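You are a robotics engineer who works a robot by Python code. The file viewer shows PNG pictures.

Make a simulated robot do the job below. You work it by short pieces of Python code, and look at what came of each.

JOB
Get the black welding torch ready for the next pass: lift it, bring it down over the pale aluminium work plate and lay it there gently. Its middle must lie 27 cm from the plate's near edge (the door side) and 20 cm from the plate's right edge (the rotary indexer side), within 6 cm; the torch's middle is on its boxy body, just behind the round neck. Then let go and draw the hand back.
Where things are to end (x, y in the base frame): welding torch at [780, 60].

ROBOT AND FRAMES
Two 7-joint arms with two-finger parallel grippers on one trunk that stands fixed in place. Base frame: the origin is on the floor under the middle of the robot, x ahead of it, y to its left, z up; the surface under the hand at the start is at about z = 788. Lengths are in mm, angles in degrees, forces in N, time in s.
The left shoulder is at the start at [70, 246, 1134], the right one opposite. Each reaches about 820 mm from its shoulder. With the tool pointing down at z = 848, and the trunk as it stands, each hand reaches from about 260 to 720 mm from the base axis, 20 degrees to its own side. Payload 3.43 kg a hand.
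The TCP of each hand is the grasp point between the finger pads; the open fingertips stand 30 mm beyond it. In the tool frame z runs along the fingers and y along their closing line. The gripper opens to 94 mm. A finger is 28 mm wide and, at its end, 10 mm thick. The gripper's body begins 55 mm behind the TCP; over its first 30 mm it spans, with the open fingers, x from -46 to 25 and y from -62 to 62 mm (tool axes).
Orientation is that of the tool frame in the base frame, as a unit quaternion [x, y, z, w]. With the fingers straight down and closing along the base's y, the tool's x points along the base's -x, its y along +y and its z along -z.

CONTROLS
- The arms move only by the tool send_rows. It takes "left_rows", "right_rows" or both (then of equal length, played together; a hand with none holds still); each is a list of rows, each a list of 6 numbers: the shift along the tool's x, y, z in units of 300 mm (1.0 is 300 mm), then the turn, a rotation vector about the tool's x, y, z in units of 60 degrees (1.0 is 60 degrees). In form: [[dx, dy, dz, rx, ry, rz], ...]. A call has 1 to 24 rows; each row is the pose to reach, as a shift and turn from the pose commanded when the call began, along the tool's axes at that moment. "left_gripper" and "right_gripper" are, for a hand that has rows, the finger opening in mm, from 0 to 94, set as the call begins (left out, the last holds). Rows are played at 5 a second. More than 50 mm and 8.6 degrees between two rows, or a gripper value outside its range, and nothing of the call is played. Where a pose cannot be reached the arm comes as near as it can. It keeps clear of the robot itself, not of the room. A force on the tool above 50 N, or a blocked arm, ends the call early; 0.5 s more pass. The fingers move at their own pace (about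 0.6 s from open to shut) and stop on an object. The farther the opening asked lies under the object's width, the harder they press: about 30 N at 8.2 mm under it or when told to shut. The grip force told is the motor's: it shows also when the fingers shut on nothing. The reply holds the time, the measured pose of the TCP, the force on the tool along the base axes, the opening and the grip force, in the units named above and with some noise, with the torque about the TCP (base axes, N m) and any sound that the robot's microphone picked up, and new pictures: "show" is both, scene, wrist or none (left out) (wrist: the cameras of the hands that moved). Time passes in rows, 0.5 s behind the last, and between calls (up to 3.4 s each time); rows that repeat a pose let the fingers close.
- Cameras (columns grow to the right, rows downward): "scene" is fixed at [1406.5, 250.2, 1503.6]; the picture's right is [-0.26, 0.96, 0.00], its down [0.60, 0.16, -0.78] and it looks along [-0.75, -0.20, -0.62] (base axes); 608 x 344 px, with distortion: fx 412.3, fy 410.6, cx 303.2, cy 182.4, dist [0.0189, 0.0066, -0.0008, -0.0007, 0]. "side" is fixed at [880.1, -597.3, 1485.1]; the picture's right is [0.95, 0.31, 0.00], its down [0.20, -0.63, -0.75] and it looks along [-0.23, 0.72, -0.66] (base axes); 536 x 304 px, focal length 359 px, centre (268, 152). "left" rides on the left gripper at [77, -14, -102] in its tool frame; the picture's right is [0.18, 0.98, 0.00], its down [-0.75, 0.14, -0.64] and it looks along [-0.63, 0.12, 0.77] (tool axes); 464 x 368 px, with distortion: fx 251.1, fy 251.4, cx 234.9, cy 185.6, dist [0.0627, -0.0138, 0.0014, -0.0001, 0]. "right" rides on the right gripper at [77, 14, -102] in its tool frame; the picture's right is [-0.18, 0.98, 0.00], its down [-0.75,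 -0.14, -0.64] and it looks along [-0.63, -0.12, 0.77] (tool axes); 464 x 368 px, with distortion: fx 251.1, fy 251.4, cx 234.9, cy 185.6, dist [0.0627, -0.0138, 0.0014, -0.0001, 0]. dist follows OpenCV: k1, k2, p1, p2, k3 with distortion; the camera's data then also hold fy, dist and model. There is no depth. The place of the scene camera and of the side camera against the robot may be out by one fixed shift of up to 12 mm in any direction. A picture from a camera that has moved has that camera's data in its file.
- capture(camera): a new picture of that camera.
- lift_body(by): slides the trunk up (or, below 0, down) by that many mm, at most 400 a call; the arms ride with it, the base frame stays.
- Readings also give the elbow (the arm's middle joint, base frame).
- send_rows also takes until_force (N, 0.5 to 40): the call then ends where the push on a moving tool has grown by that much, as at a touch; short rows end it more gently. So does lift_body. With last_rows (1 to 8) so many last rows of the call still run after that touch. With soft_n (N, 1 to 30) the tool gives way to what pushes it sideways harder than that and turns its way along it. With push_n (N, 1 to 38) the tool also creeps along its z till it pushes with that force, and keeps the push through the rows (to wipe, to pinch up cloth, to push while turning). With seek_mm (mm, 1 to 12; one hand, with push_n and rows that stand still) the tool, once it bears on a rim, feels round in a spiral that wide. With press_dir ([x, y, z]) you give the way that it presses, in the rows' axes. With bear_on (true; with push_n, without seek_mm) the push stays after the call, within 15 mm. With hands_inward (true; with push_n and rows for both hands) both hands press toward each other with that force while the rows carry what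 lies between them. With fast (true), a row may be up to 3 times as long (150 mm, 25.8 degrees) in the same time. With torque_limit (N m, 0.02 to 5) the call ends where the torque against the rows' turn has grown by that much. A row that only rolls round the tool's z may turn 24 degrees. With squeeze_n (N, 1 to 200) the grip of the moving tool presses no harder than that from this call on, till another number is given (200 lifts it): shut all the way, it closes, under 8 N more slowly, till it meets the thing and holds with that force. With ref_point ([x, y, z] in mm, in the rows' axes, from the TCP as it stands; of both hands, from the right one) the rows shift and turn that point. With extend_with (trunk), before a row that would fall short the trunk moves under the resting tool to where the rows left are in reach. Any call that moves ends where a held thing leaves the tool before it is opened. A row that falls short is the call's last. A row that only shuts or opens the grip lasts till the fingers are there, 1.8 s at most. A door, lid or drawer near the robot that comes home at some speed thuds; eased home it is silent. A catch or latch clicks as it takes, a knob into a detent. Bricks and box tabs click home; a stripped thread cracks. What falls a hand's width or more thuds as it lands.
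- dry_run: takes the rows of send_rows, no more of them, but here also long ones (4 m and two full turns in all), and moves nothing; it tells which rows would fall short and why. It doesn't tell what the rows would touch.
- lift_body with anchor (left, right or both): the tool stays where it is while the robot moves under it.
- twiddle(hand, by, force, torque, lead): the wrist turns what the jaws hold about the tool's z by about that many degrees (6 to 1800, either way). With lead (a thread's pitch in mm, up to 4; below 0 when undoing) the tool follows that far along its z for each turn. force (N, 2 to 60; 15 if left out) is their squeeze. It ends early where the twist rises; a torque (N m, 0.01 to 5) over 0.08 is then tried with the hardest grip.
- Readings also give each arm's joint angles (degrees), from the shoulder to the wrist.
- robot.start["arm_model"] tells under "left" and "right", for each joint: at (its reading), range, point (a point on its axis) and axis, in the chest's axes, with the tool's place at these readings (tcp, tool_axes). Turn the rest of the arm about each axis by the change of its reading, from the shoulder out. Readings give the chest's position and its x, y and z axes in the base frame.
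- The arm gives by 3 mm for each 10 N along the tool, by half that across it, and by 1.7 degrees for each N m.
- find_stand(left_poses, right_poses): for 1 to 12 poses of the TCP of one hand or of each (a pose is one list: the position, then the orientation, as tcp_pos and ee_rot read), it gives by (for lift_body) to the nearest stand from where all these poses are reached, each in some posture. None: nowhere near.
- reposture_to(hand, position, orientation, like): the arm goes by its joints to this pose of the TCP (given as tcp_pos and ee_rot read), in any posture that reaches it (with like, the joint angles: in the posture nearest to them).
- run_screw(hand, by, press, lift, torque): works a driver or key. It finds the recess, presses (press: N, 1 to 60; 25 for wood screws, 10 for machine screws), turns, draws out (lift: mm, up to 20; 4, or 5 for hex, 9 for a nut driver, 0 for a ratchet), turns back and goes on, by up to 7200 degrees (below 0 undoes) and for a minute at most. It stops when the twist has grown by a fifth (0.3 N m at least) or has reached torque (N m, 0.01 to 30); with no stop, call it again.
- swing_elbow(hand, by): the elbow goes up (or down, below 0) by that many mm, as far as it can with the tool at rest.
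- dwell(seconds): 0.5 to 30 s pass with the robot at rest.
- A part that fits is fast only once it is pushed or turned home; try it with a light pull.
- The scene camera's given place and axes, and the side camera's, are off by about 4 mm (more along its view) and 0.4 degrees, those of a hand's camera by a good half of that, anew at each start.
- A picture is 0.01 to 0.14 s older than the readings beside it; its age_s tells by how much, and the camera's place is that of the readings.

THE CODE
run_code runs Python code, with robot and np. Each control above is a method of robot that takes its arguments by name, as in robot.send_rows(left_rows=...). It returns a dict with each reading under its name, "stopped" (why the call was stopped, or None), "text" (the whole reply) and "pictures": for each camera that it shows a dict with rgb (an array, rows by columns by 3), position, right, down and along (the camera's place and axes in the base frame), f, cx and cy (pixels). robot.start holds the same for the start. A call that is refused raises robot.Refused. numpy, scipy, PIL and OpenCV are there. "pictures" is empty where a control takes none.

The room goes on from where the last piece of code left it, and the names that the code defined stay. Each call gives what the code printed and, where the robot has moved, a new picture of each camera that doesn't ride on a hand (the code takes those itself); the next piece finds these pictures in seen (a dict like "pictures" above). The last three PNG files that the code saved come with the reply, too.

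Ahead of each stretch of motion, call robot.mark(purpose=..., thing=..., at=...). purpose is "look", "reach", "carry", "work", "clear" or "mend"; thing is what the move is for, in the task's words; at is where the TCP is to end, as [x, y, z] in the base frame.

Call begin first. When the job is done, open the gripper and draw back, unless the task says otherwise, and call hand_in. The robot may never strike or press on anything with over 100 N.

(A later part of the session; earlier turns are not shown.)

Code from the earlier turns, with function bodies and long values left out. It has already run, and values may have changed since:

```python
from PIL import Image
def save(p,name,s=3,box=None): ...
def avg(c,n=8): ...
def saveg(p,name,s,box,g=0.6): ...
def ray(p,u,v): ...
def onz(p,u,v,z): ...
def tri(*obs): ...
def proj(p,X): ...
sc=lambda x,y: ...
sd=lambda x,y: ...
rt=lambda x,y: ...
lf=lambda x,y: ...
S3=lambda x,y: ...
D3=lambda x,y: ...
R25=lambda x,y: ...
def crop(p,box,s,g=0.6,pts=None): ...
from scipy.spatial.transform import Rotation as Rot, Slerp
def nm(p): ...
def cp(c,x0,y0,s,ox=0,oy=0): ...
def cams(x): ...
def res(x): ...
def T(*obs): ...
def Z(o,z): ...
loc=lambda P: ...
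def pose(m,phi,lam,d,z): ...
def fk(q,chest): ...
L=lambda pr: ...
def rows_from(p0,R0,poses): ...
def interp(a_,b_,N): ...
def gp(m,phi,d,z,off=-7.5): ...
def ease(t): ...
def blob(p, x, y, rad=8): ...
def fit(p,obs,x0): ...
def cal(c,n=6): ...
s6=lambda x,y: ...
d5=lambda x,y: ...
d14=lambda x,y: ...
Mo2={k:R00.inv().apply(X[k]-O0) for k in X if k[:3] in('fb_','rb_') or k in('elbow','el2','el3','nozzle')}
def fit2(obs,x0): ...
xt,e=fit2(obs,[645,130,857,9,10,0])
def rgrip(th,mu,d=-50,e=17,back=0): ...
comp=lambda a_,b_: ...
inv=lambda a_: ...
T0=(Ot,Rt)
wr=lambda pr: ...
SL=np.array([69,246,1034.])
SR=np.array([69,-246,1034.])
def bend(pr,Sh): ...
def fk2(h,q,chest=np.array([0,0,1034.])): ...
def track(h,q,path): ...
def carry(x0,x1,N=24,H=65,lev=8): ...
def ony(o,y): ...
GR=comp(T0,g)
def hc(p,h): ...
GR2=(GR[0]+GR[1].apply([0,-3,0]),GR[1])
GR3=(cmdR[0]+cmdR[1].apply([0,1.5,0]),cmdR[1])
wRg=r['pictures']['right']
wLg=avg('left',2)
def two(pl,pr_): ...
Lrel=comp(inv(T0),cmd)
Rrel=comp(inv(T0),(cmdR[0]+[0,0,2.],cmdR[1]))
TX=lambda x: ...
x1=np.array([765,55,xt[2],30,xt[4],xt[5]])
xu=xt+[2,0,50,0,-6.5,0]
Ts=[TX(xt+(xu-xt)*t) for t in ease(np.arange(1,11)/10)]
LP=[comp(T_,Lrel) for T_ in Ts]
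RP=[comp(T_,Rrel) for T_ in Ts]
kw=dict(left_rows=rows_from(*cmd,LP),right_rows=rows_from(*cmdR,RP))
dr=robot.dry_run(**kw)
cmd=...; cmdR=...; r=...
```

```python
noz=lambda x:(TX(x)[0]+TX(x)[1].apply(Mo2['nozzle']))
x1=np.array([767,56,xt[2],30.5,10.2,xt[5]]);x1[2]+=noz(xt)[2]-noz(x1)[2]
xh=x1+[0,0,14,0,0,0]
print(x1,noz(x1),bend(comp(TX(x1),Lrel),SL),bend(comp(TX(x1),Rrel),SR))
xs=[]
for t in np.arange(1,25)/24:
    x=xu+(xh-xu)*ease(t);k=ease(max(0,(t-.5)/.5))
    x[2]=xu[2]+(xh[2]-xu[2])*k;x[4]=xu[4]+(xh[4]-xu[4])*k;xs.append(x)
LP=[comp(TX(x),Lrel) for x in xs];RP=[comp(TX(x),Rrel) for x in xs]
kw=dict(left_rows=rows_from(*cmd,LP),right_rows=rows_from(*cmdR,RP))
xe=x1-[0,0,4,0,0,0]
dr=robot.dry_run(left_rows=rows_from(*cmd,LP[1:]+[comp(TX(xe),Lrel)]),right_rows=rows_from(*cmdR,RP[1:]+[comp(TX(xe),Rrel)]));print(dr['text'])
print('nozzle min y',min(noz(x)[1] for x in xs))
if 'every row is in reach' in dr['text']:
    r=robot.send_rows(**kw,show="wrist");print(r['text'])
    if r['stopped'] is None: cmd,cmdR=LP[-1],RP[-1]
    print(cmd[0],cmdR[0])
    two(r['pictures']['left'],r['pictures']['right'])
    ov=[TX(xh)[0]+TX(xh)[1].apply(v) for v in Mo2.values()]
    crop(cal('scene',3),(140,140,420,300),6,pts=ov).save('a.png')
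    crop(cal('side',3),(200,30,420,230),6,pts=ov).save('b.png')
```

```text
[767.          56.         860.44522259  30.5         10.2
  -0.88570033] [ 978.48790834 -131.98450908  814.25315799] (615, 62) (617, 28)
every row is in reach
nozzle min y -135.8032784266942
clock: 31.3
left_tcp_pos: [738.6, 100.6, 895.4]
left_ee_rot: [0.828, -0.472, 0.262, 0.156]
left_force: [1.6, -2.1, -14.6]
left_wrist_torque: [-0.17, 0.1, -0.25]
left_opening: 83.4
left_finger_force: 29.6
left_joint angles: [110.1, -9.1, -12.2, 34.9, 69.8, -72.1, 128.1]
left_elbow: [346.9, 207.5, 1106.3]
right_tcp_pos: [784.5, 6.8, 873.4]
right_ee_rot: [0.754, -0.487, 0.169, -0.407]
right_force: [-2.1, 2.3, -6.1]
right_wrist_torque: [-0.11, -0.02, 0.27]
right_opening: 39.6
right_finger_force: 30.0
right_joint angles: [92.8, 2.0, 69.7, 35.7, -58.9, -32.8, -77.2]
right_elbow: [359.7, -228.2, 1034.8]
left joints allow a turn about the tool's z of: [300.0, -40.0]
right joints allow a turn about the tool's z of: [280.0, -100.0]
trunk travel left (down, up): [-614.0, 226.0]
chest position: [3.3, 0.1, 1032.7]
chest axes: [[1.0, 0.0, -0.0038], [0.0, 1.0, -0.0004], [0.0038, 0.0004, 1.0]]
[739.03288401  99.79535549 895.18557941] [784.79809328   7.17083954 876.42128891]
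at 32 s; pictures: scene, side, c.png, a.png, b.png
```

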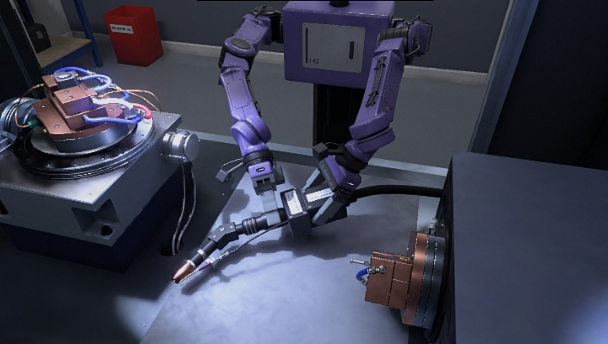

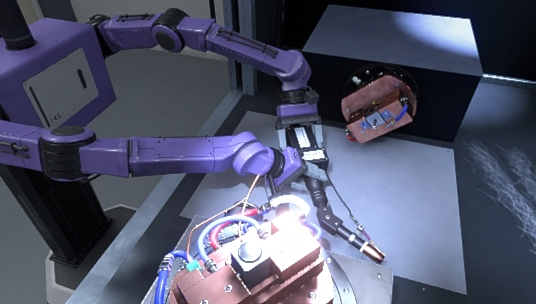

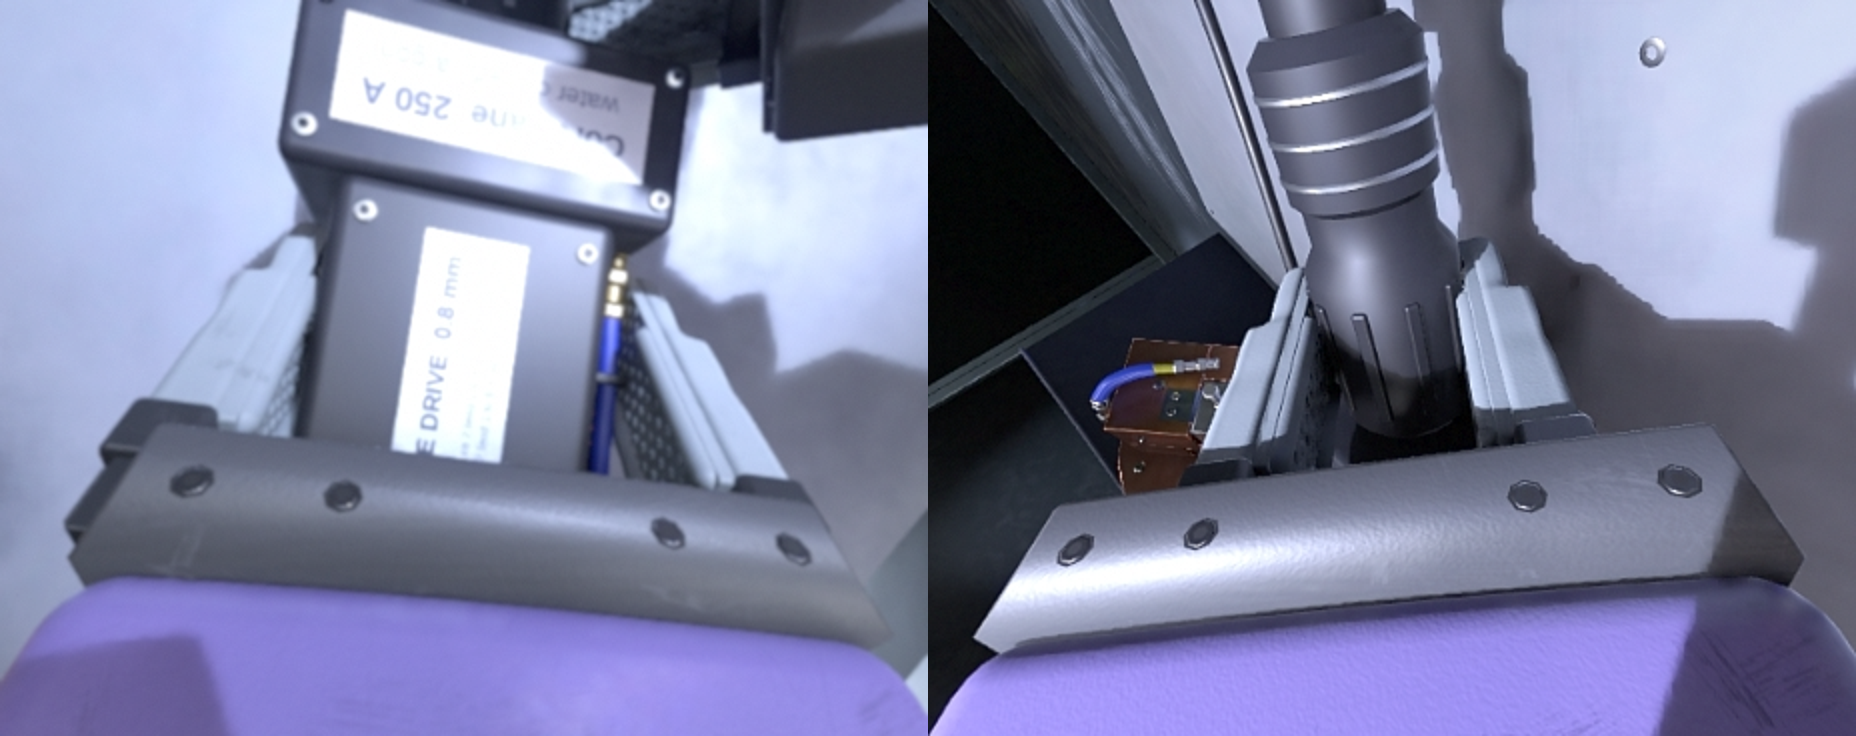

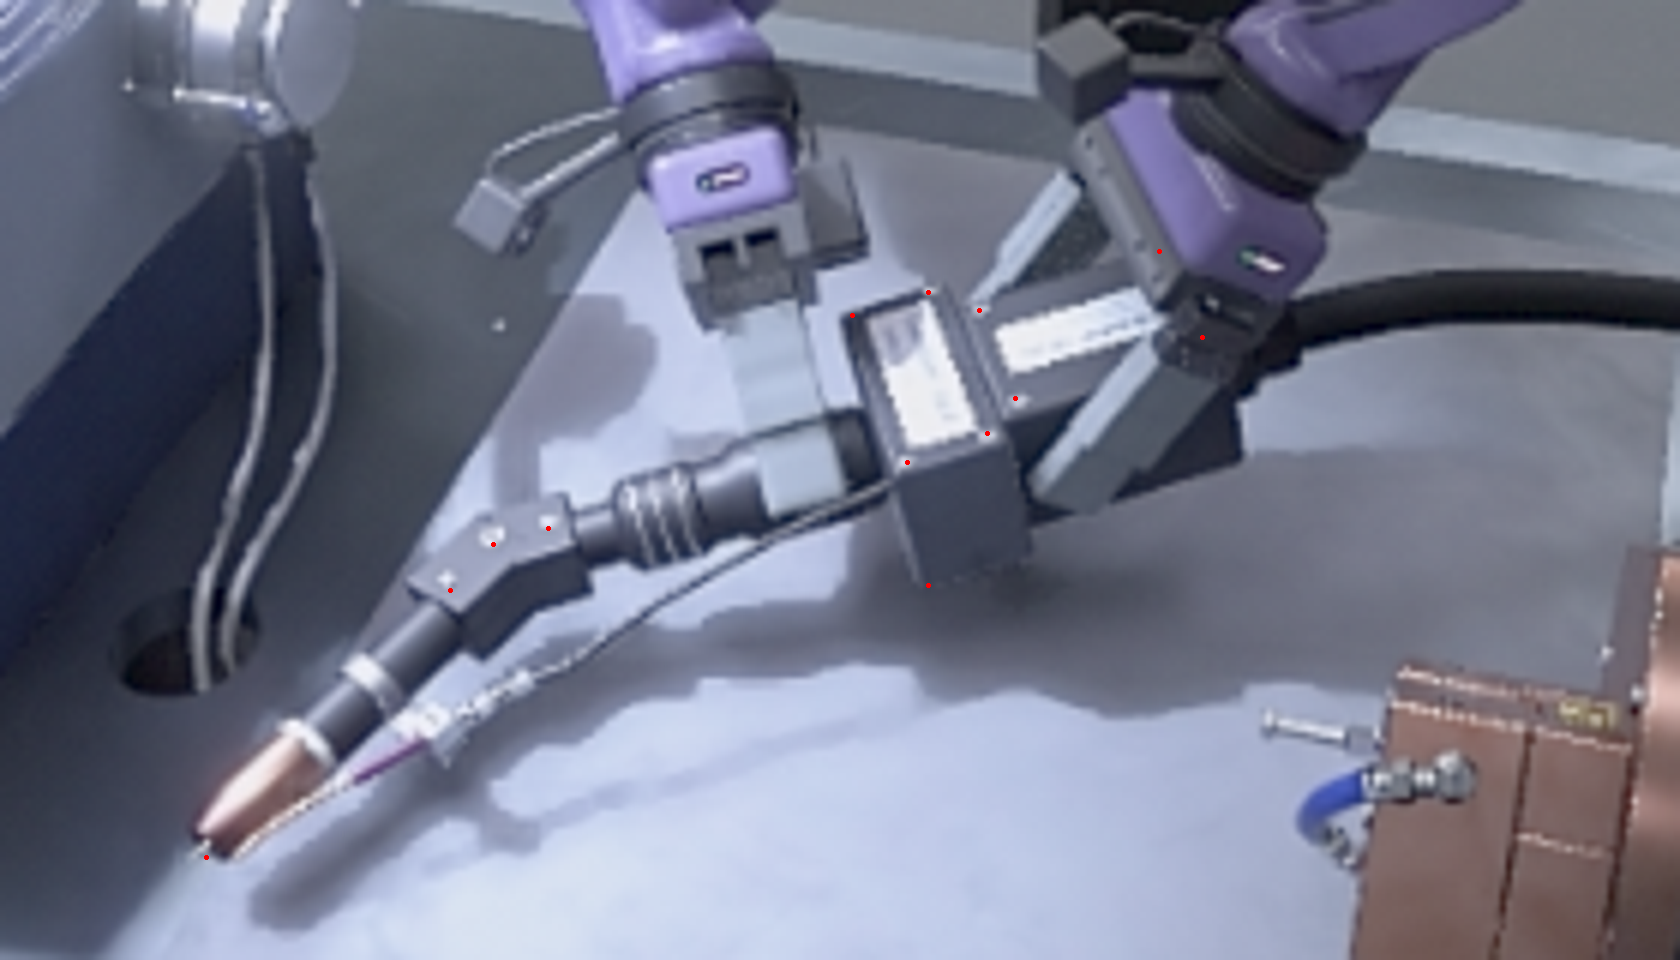

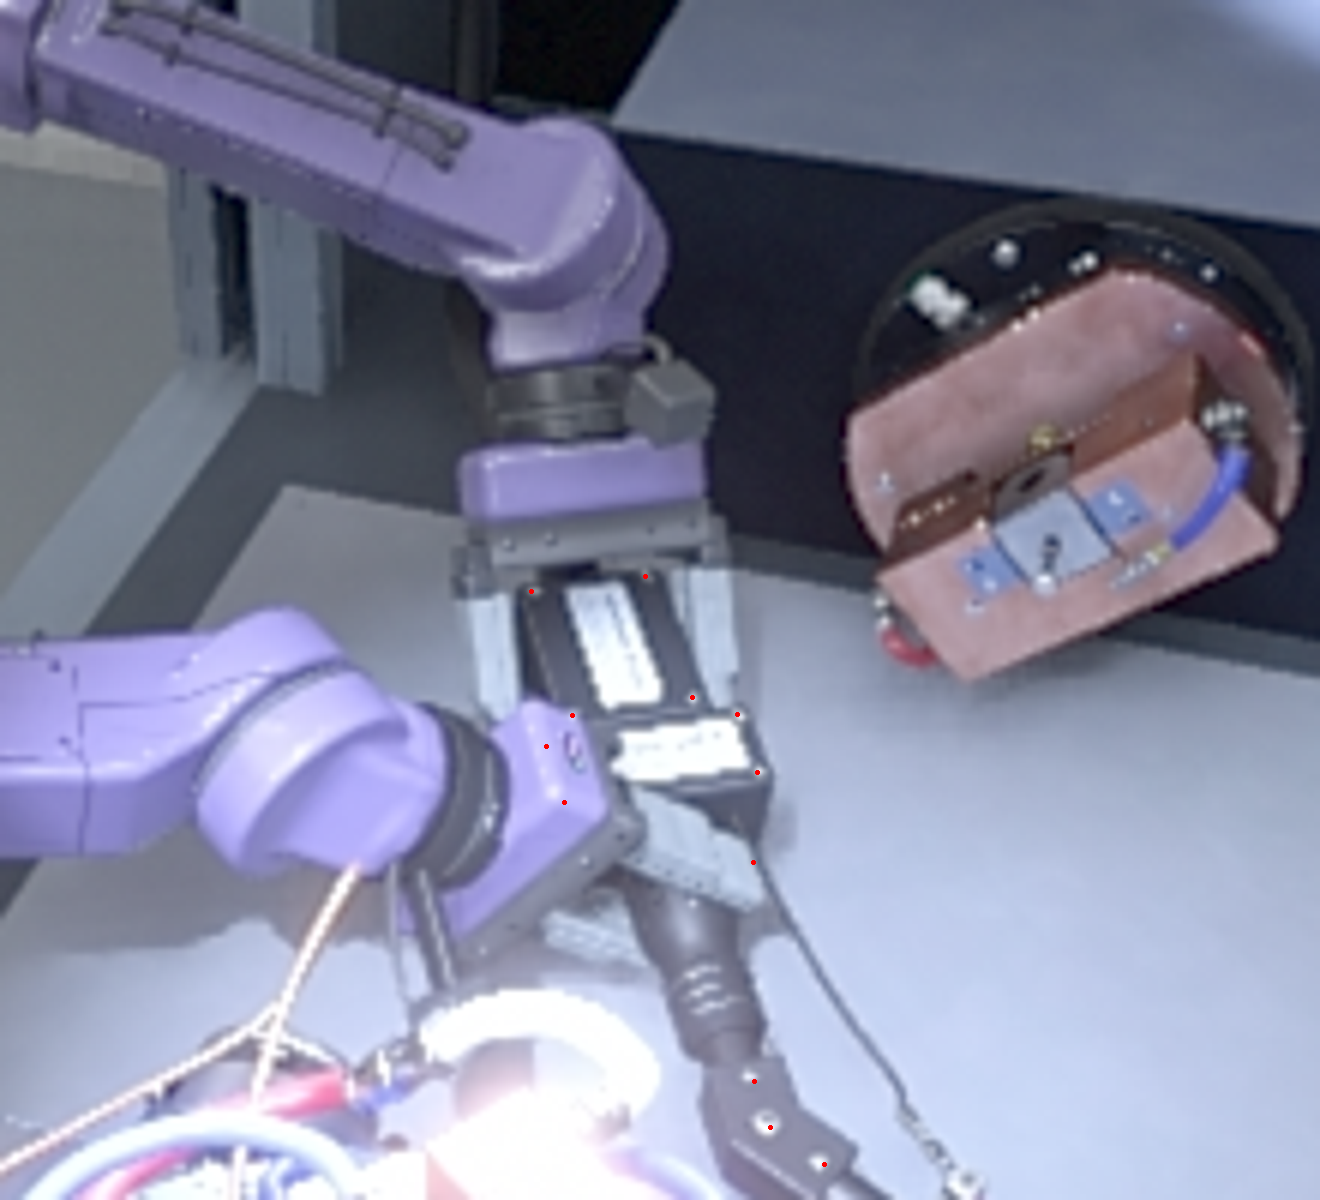

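```python
L1=comp(TX(x1),Lrel);R1=comp(TX(x1),Rrel);R1=(R1[0]-[0,0,2.],R1[1])
r=robot.send_rows(left_rows=rows_from(*cmd,interp(cmd,L1,7)),right_rows=rows_from(*cmdR,interp(cmdR,R1,7)),show="wrist");print(r['text'])
if r['stopped'] is None: cmd,cmdR=L1,R1
print(cmd[0],cmdR[0])
two(r['pictures']['left'],r['pictures']['right'])
ov=[TX(x1)[0]+TX(x1)[1].apply(v) for v in Mo2.values()]
crop(cal('scene',3),(140,140,420,300),6,pts=ov).save('a.png')
crop(cal('side',3),(200,90,420,290),6,pts=ov).save('b.png')
```

```text
clock: 33.6
left_tcp_pos: [739.5, 101.6, 879.7]
left_ee_rot: [0.828, -0.472, 0.261, 0.156]
left_force: [0.7, -2.1, -15.1]
left_wrist_torque: [-0.06, -0.06, -0.08]
left_opening: 83.4
left_finger_force: 30.1
left_joint angles: [108.5, -8.9, -12.1, 34.5, 69.5, -70.7, 126.8]
left_elbow: [354.4, 202.8, 1099.0]
right_tcp_pos: [784.9, 8.3, 858.2]
right_ee_rot: [0.753, -0.488, 0.169, -0.408]
right_force: [-0.9, 2.5, -5.9]
right_wrist_torque: [-0.08, 0.2, 0.07]
right_opening: 39.6
right_finger_force: 29.7
right_joint angles: [90.8, 1.0, 70.0, 33.7, -58.4, -31.7, -79.2]
right_elbow: [359.1, -226.3, 1025.5]
left joints allow a turn about the tool's z of: [300.0, -40.0]
right joints allow a turn about the tool's z of: [280.0, -90.0]
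trunk travel left (down, up): [-614.0, 226.0]
chest position: [3.2, -0.0, 1032.7]
chest axes: [[1.0, 0.0, -0.0037], [0.0, 1.0, -0.0003], [0.0037, 0.0003, 1.0]]
[739.03288401  99.79535549 881.18557941] [784.79809328   7.17083954 860.42128891]
at 34 s; pictures: scene, side, c.png, a.png, b.png
```

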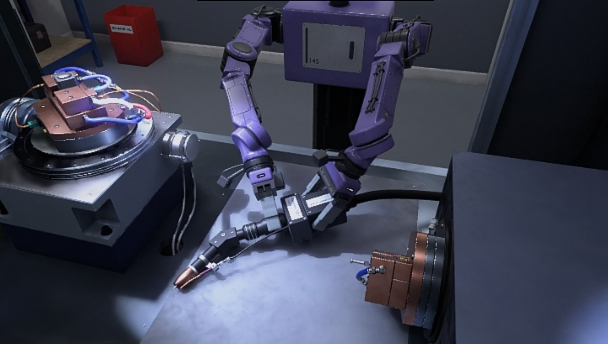

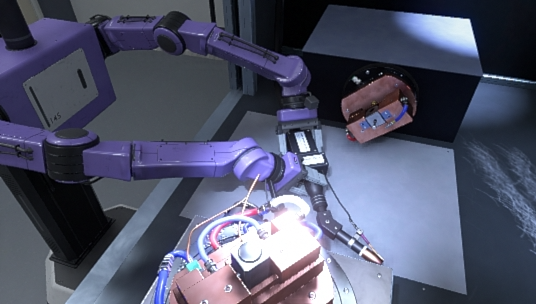

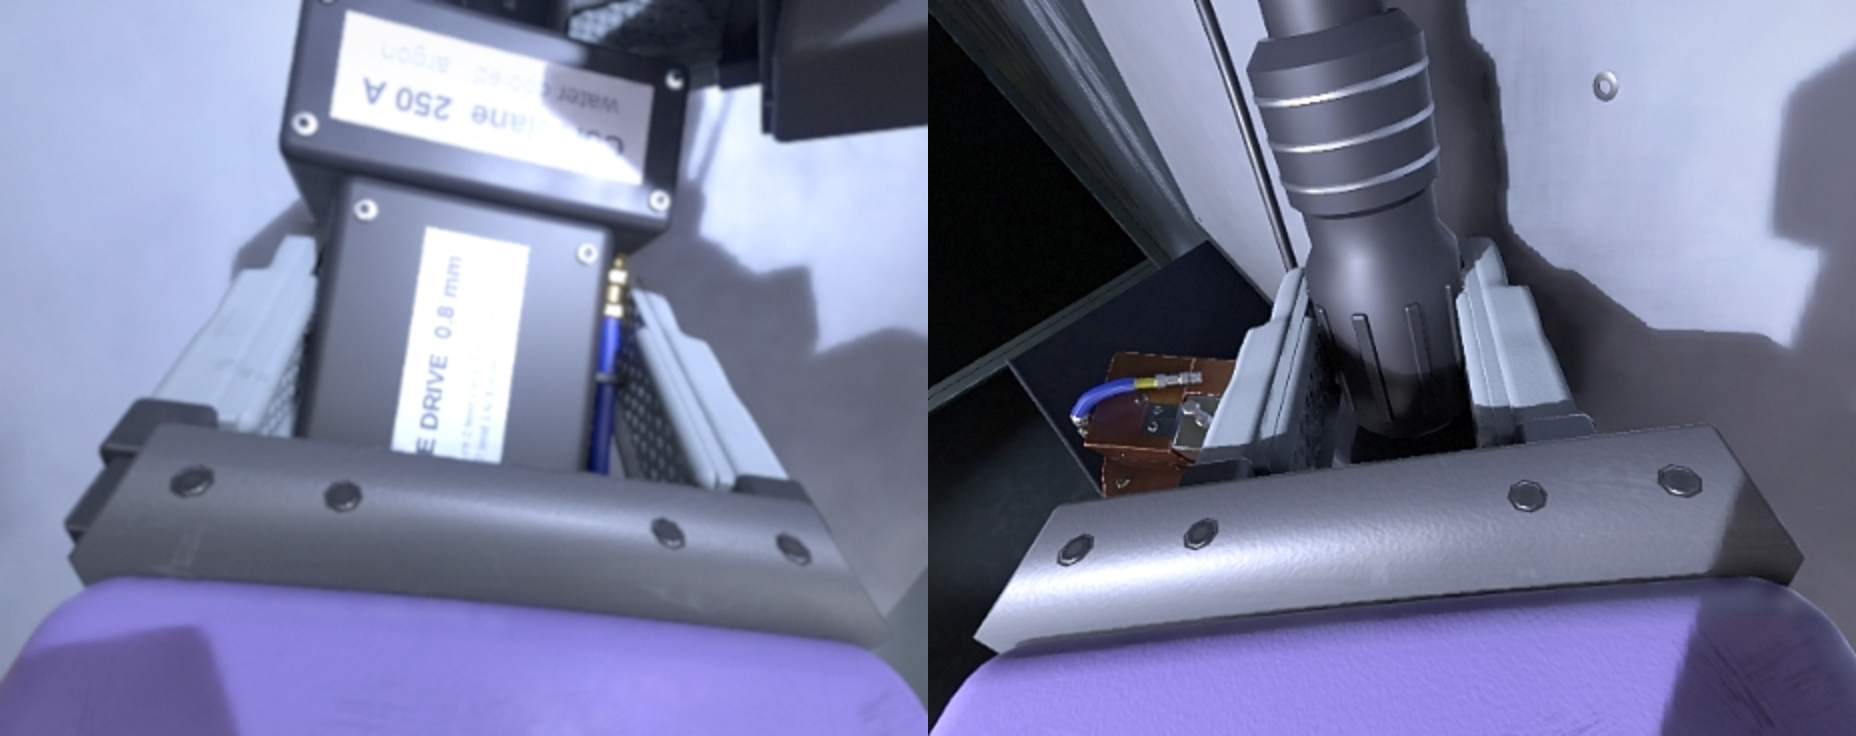

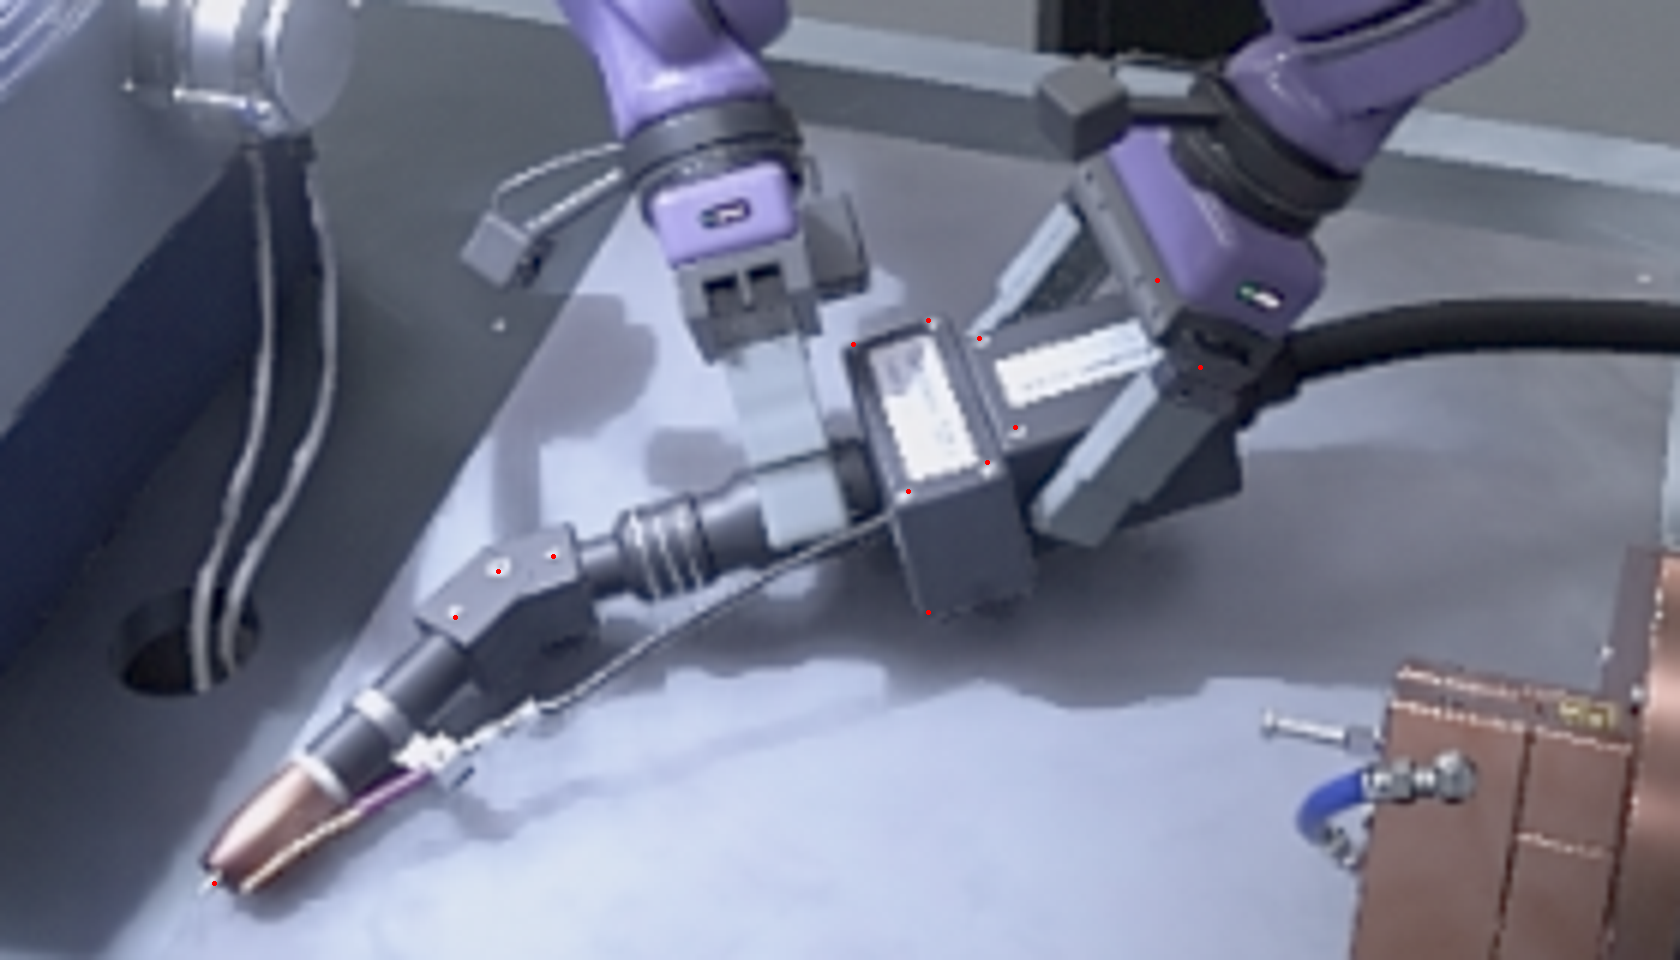

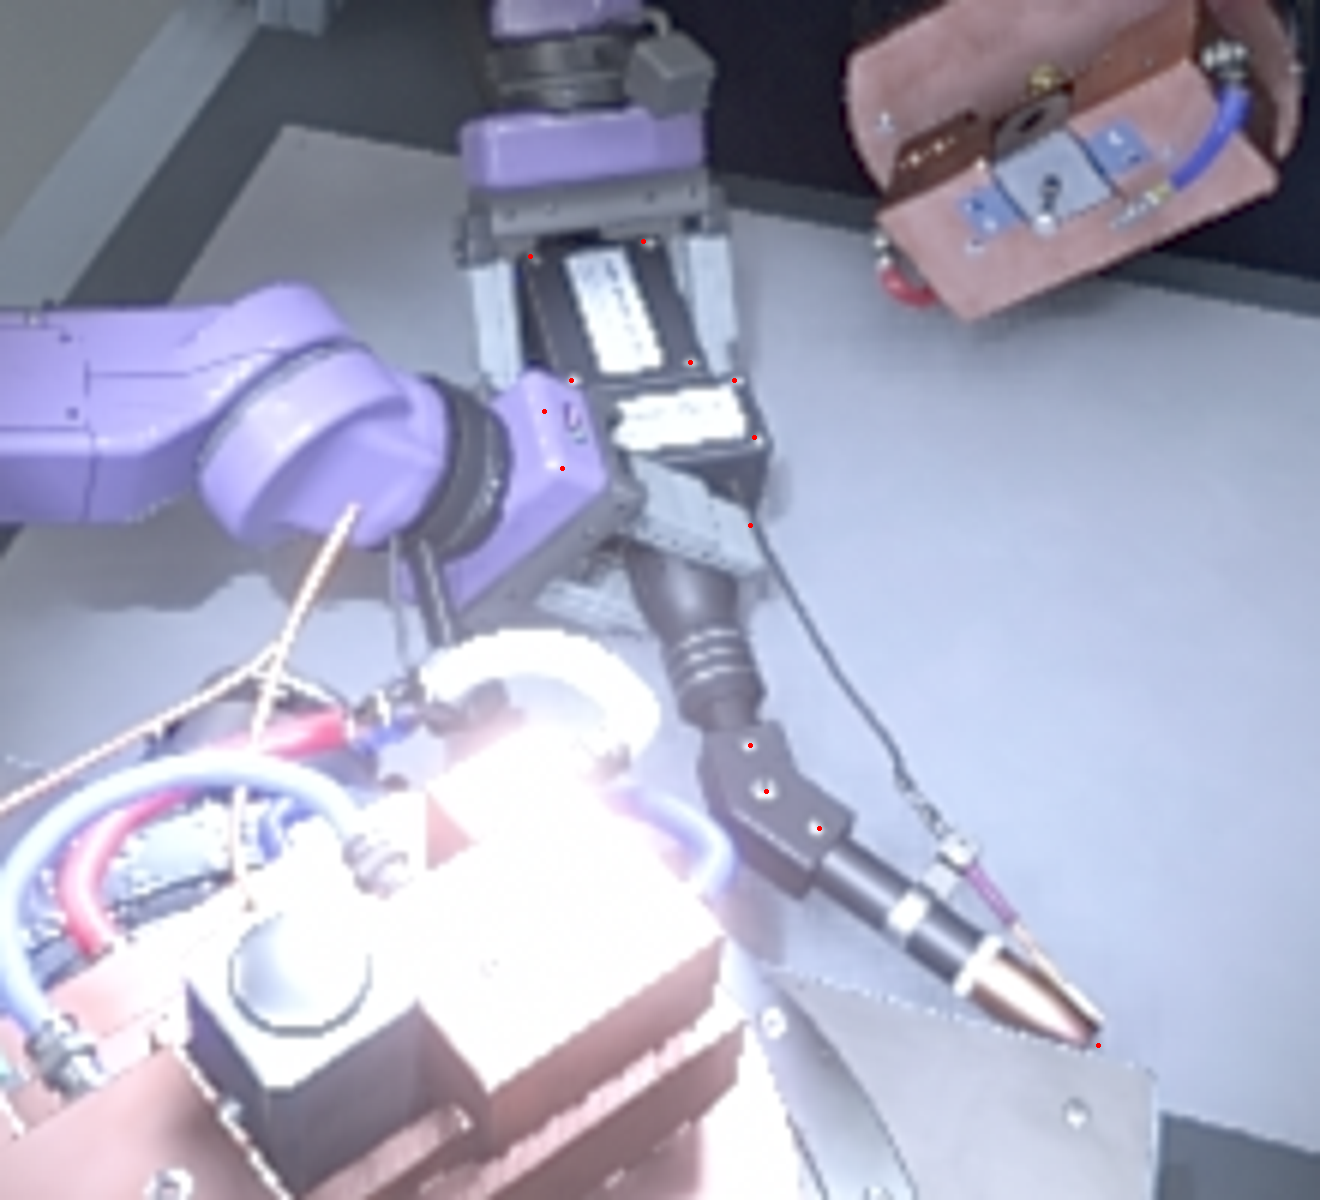

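```python
def about(pr,c,R): return (c+R.apply(pr[0]-c),R*pr[1])
n1=np.array([np.cos(np.radians(x1[3])),np.sin(np.radians(x1[3])),0])
Rp=Rot.from_rotvec(n1*np.radians(1.0));c=cmd[0].copy()
L2=about(cmd,c,Rp);R2=about(cmdR,c,Rp)
L2=(L2[0]-[0,0,1.],L2[1]);R2=(R2[0]-[0,0,1.],R2[1])
r=robot.send_rows(left_rows=rows_from(*cmd,interp(cmd,L2,4)),right_rows=rows_from(*cmdR,interp(cmdR,R2,4)));print(r['text'])
if r['stopped'] is None: cmd,cmdR=L2,R2
Rm=Rot.from_quat(r['right_ee_rot'])
for op in(40,50,54):print(op,(np.array(r['right_tcp_pos'])+Rm.apply([[x,op/2+10,30] for x in(-14,14)]))[:,2])
crop(cal('scene',3),(140,140,420,300),6,pts=ov).save('a.png')
```

```text
clock: 34.7
left_tcp_pos: [739.2, 99.9, 878.7]
left_ee_rot: [0.829, -0.472, 0.259, 0.151]
left_force: [1.3, -2.8, -15.2]
left_wrist_torque: [-0.15, -0.14, -0.12]
left_opening: 83.4
left_finger_force: 29.4
left_joint angles: [108.4, -9.2, -12.4, 34.3, 69.1, -70.6, 127.4]
left_elbow: [349.2, 204.8, 1094.0]
right_tcp_pos: [785.2, 6.1, 858.2]
right_ee_rot: [0.752, -0.487, 0.168, -0.41]
right_force: [-0.6, 2.2, -1.2]
right_wrist_torque: [-0.34, -0.15, 0.02]
right_opening: 39.6
right_finger_force: 29.9
right_joint angles: [90.4, 1.1, 70.3, 33.5, -58.2, -31.3, -80.1]
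right_elbow: [358.0, -223.5, 1025.5]
left joints allow a turn about the tool's z of: [300.0, -40.0]
right joints allow a turn about the tool's z of: [280.0, -90.0]
trunk travel left (down, up): [-614.0, 226.0]
chest position: [3.3, 0.2, 1032.6]
chest axes: [[1.0, -0.0001, -0.0028], [0.0001, 1.0, -0.0002], [0.0028, 0.0002, 1.0]]
40 [818.61501826 814.5041911 ]
50 [814.70974127 810.59891411]
54 [813.14763047 809.03680331]
at 35 s; pictures: scene, side, a.png
```

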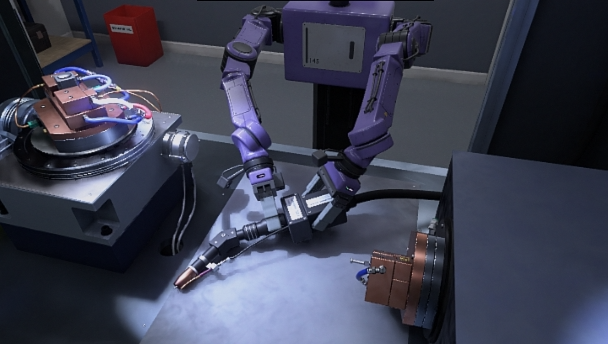

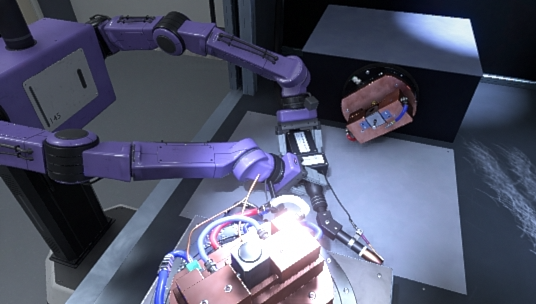

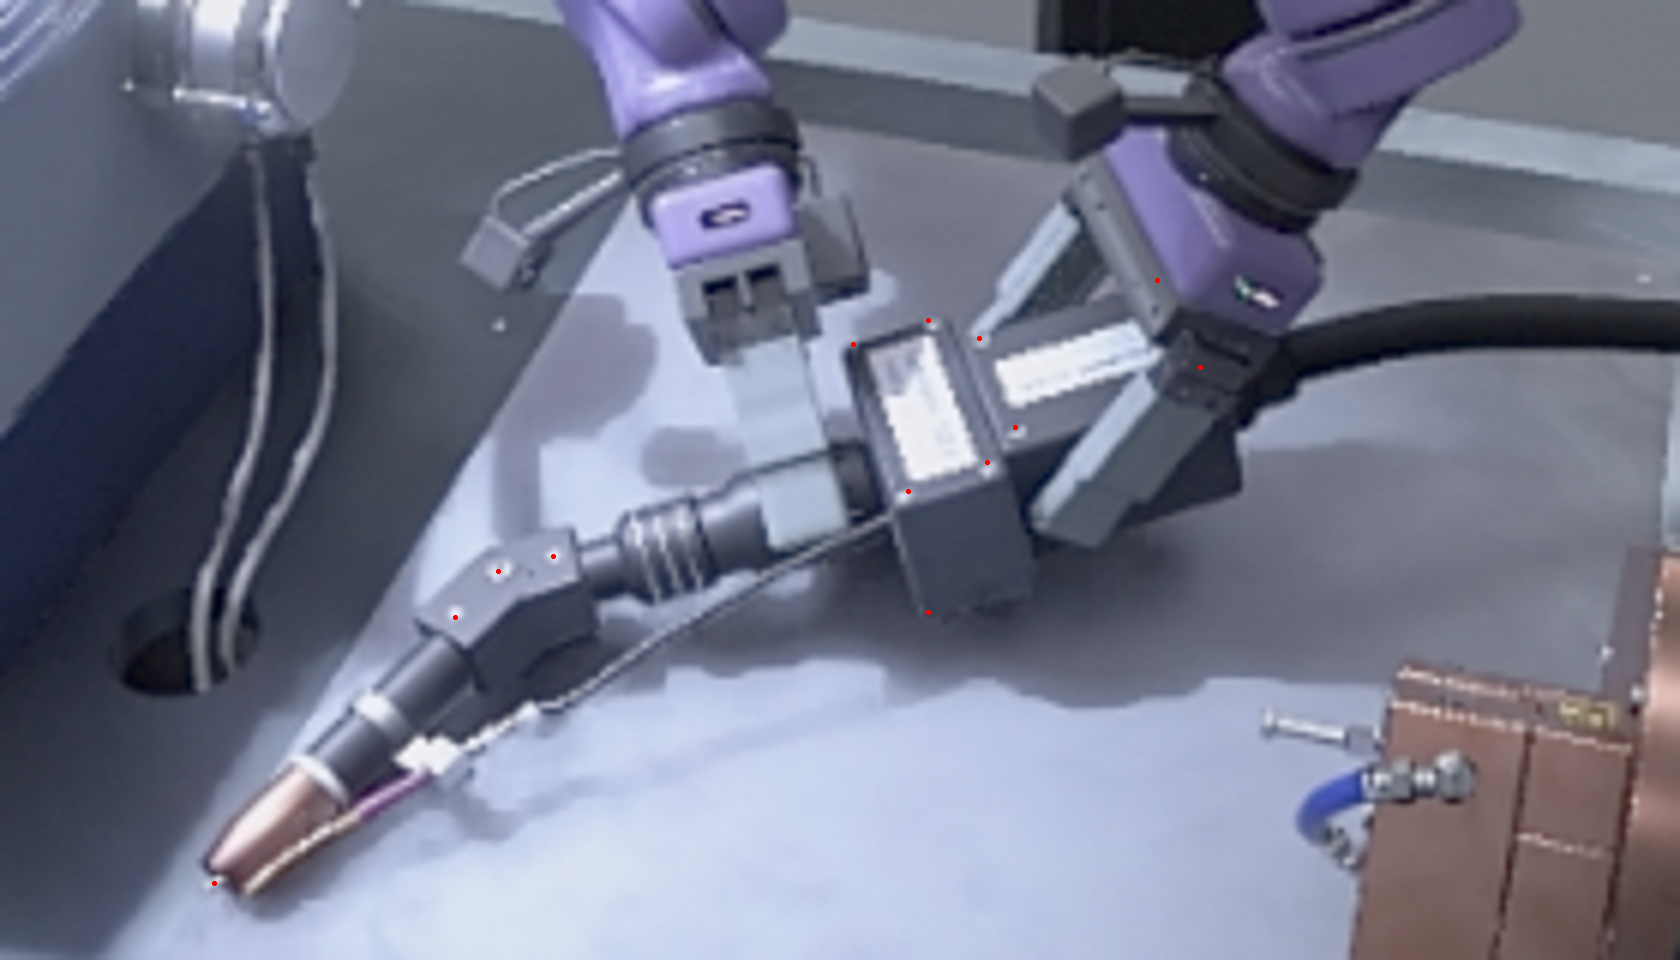

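```python
zR=cmdR[1].as_matrix()[:,2]
endR=np.array([570.,-70.,1020.])
robot.mark(purpose="clear",thing="black welding torch (right hand off its neck)",at=[float(v) for v in endR])
P0=cmdR[0];P1=P0-130*zR
path=[(P0,cmdR[1])]+[((1-t)**2*P0+2*t*(1-t)*P1+t*t*endR,cmdR[1]) for t in ease(np.arange(1,16)/15)]
rows=rows_from(*cmdR,path);dr=robot.dry_run(right_rows=rows);print(dr['text'])
if 'every row is in reach' in dr['text']:
    r=robot.send_rows(right_rows=rows,right_gripper=53);print(r['text'])
    if r['stopped'] is None: cmdR=path[-1]
    crop(cal('scene',3),(140,140,420,300),6,pts=ov).save('a.png')
    crop(cal('side',3),(200,90,420,290),6,pts=ov).save('b.png')
    w5=avg('left',2);crop(w5,(0,0,464,368),3,1).save('c.png')
```

```text
every row is in reach
clock: 38.5
left_tcp_pos: [739.2, 100.1, 879.5]
left_ee_rot: [0.831, -0.472, 0.257, 0.148]
left_force: [0.1, -1.0, -18.0]
left_wrist_torque: [-0.16, -0.07, -0.19]
left_opening: 83.4
left_finger_force: 29.1
left_joint angles: [108.7, -9.4, -12.6, 34.6, 68.8, -70.6, 127.6]
left_elbow: [351.4, 204.7, 1098.1]
right_tcp_pos: [571.5, -71.5, 1018.8]
right_ee_rot: [0.746, -0.494, 0.163, -0.415]
right_force: [-0.9, 0.4, -0.7]
right_wrist_torque: [-0.01, -0.02, 0.0]
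right_opening: 53.4
right_finger_force: 0.0
right_joint angles: [144.8, 36.3, 45.1, 112.5, -80.7, -28.1, -27.0]
right_elbow: [226.5, -402.3, 1221.3]
right joints allow a turn about the tool's z of: [330.0, -140.0]
trunk travel left (down, up): [-614.0, 226.0]
chest position: [3.4, 0.2, 1032.2]
chest axes: [[1.0, 0.0, -0.003], [0.0, 1.0, -0.0003], [0.003, 0.0003, 1.0]]
at 38 s; pictures: scene, side, a.png, b.png, c.png
```

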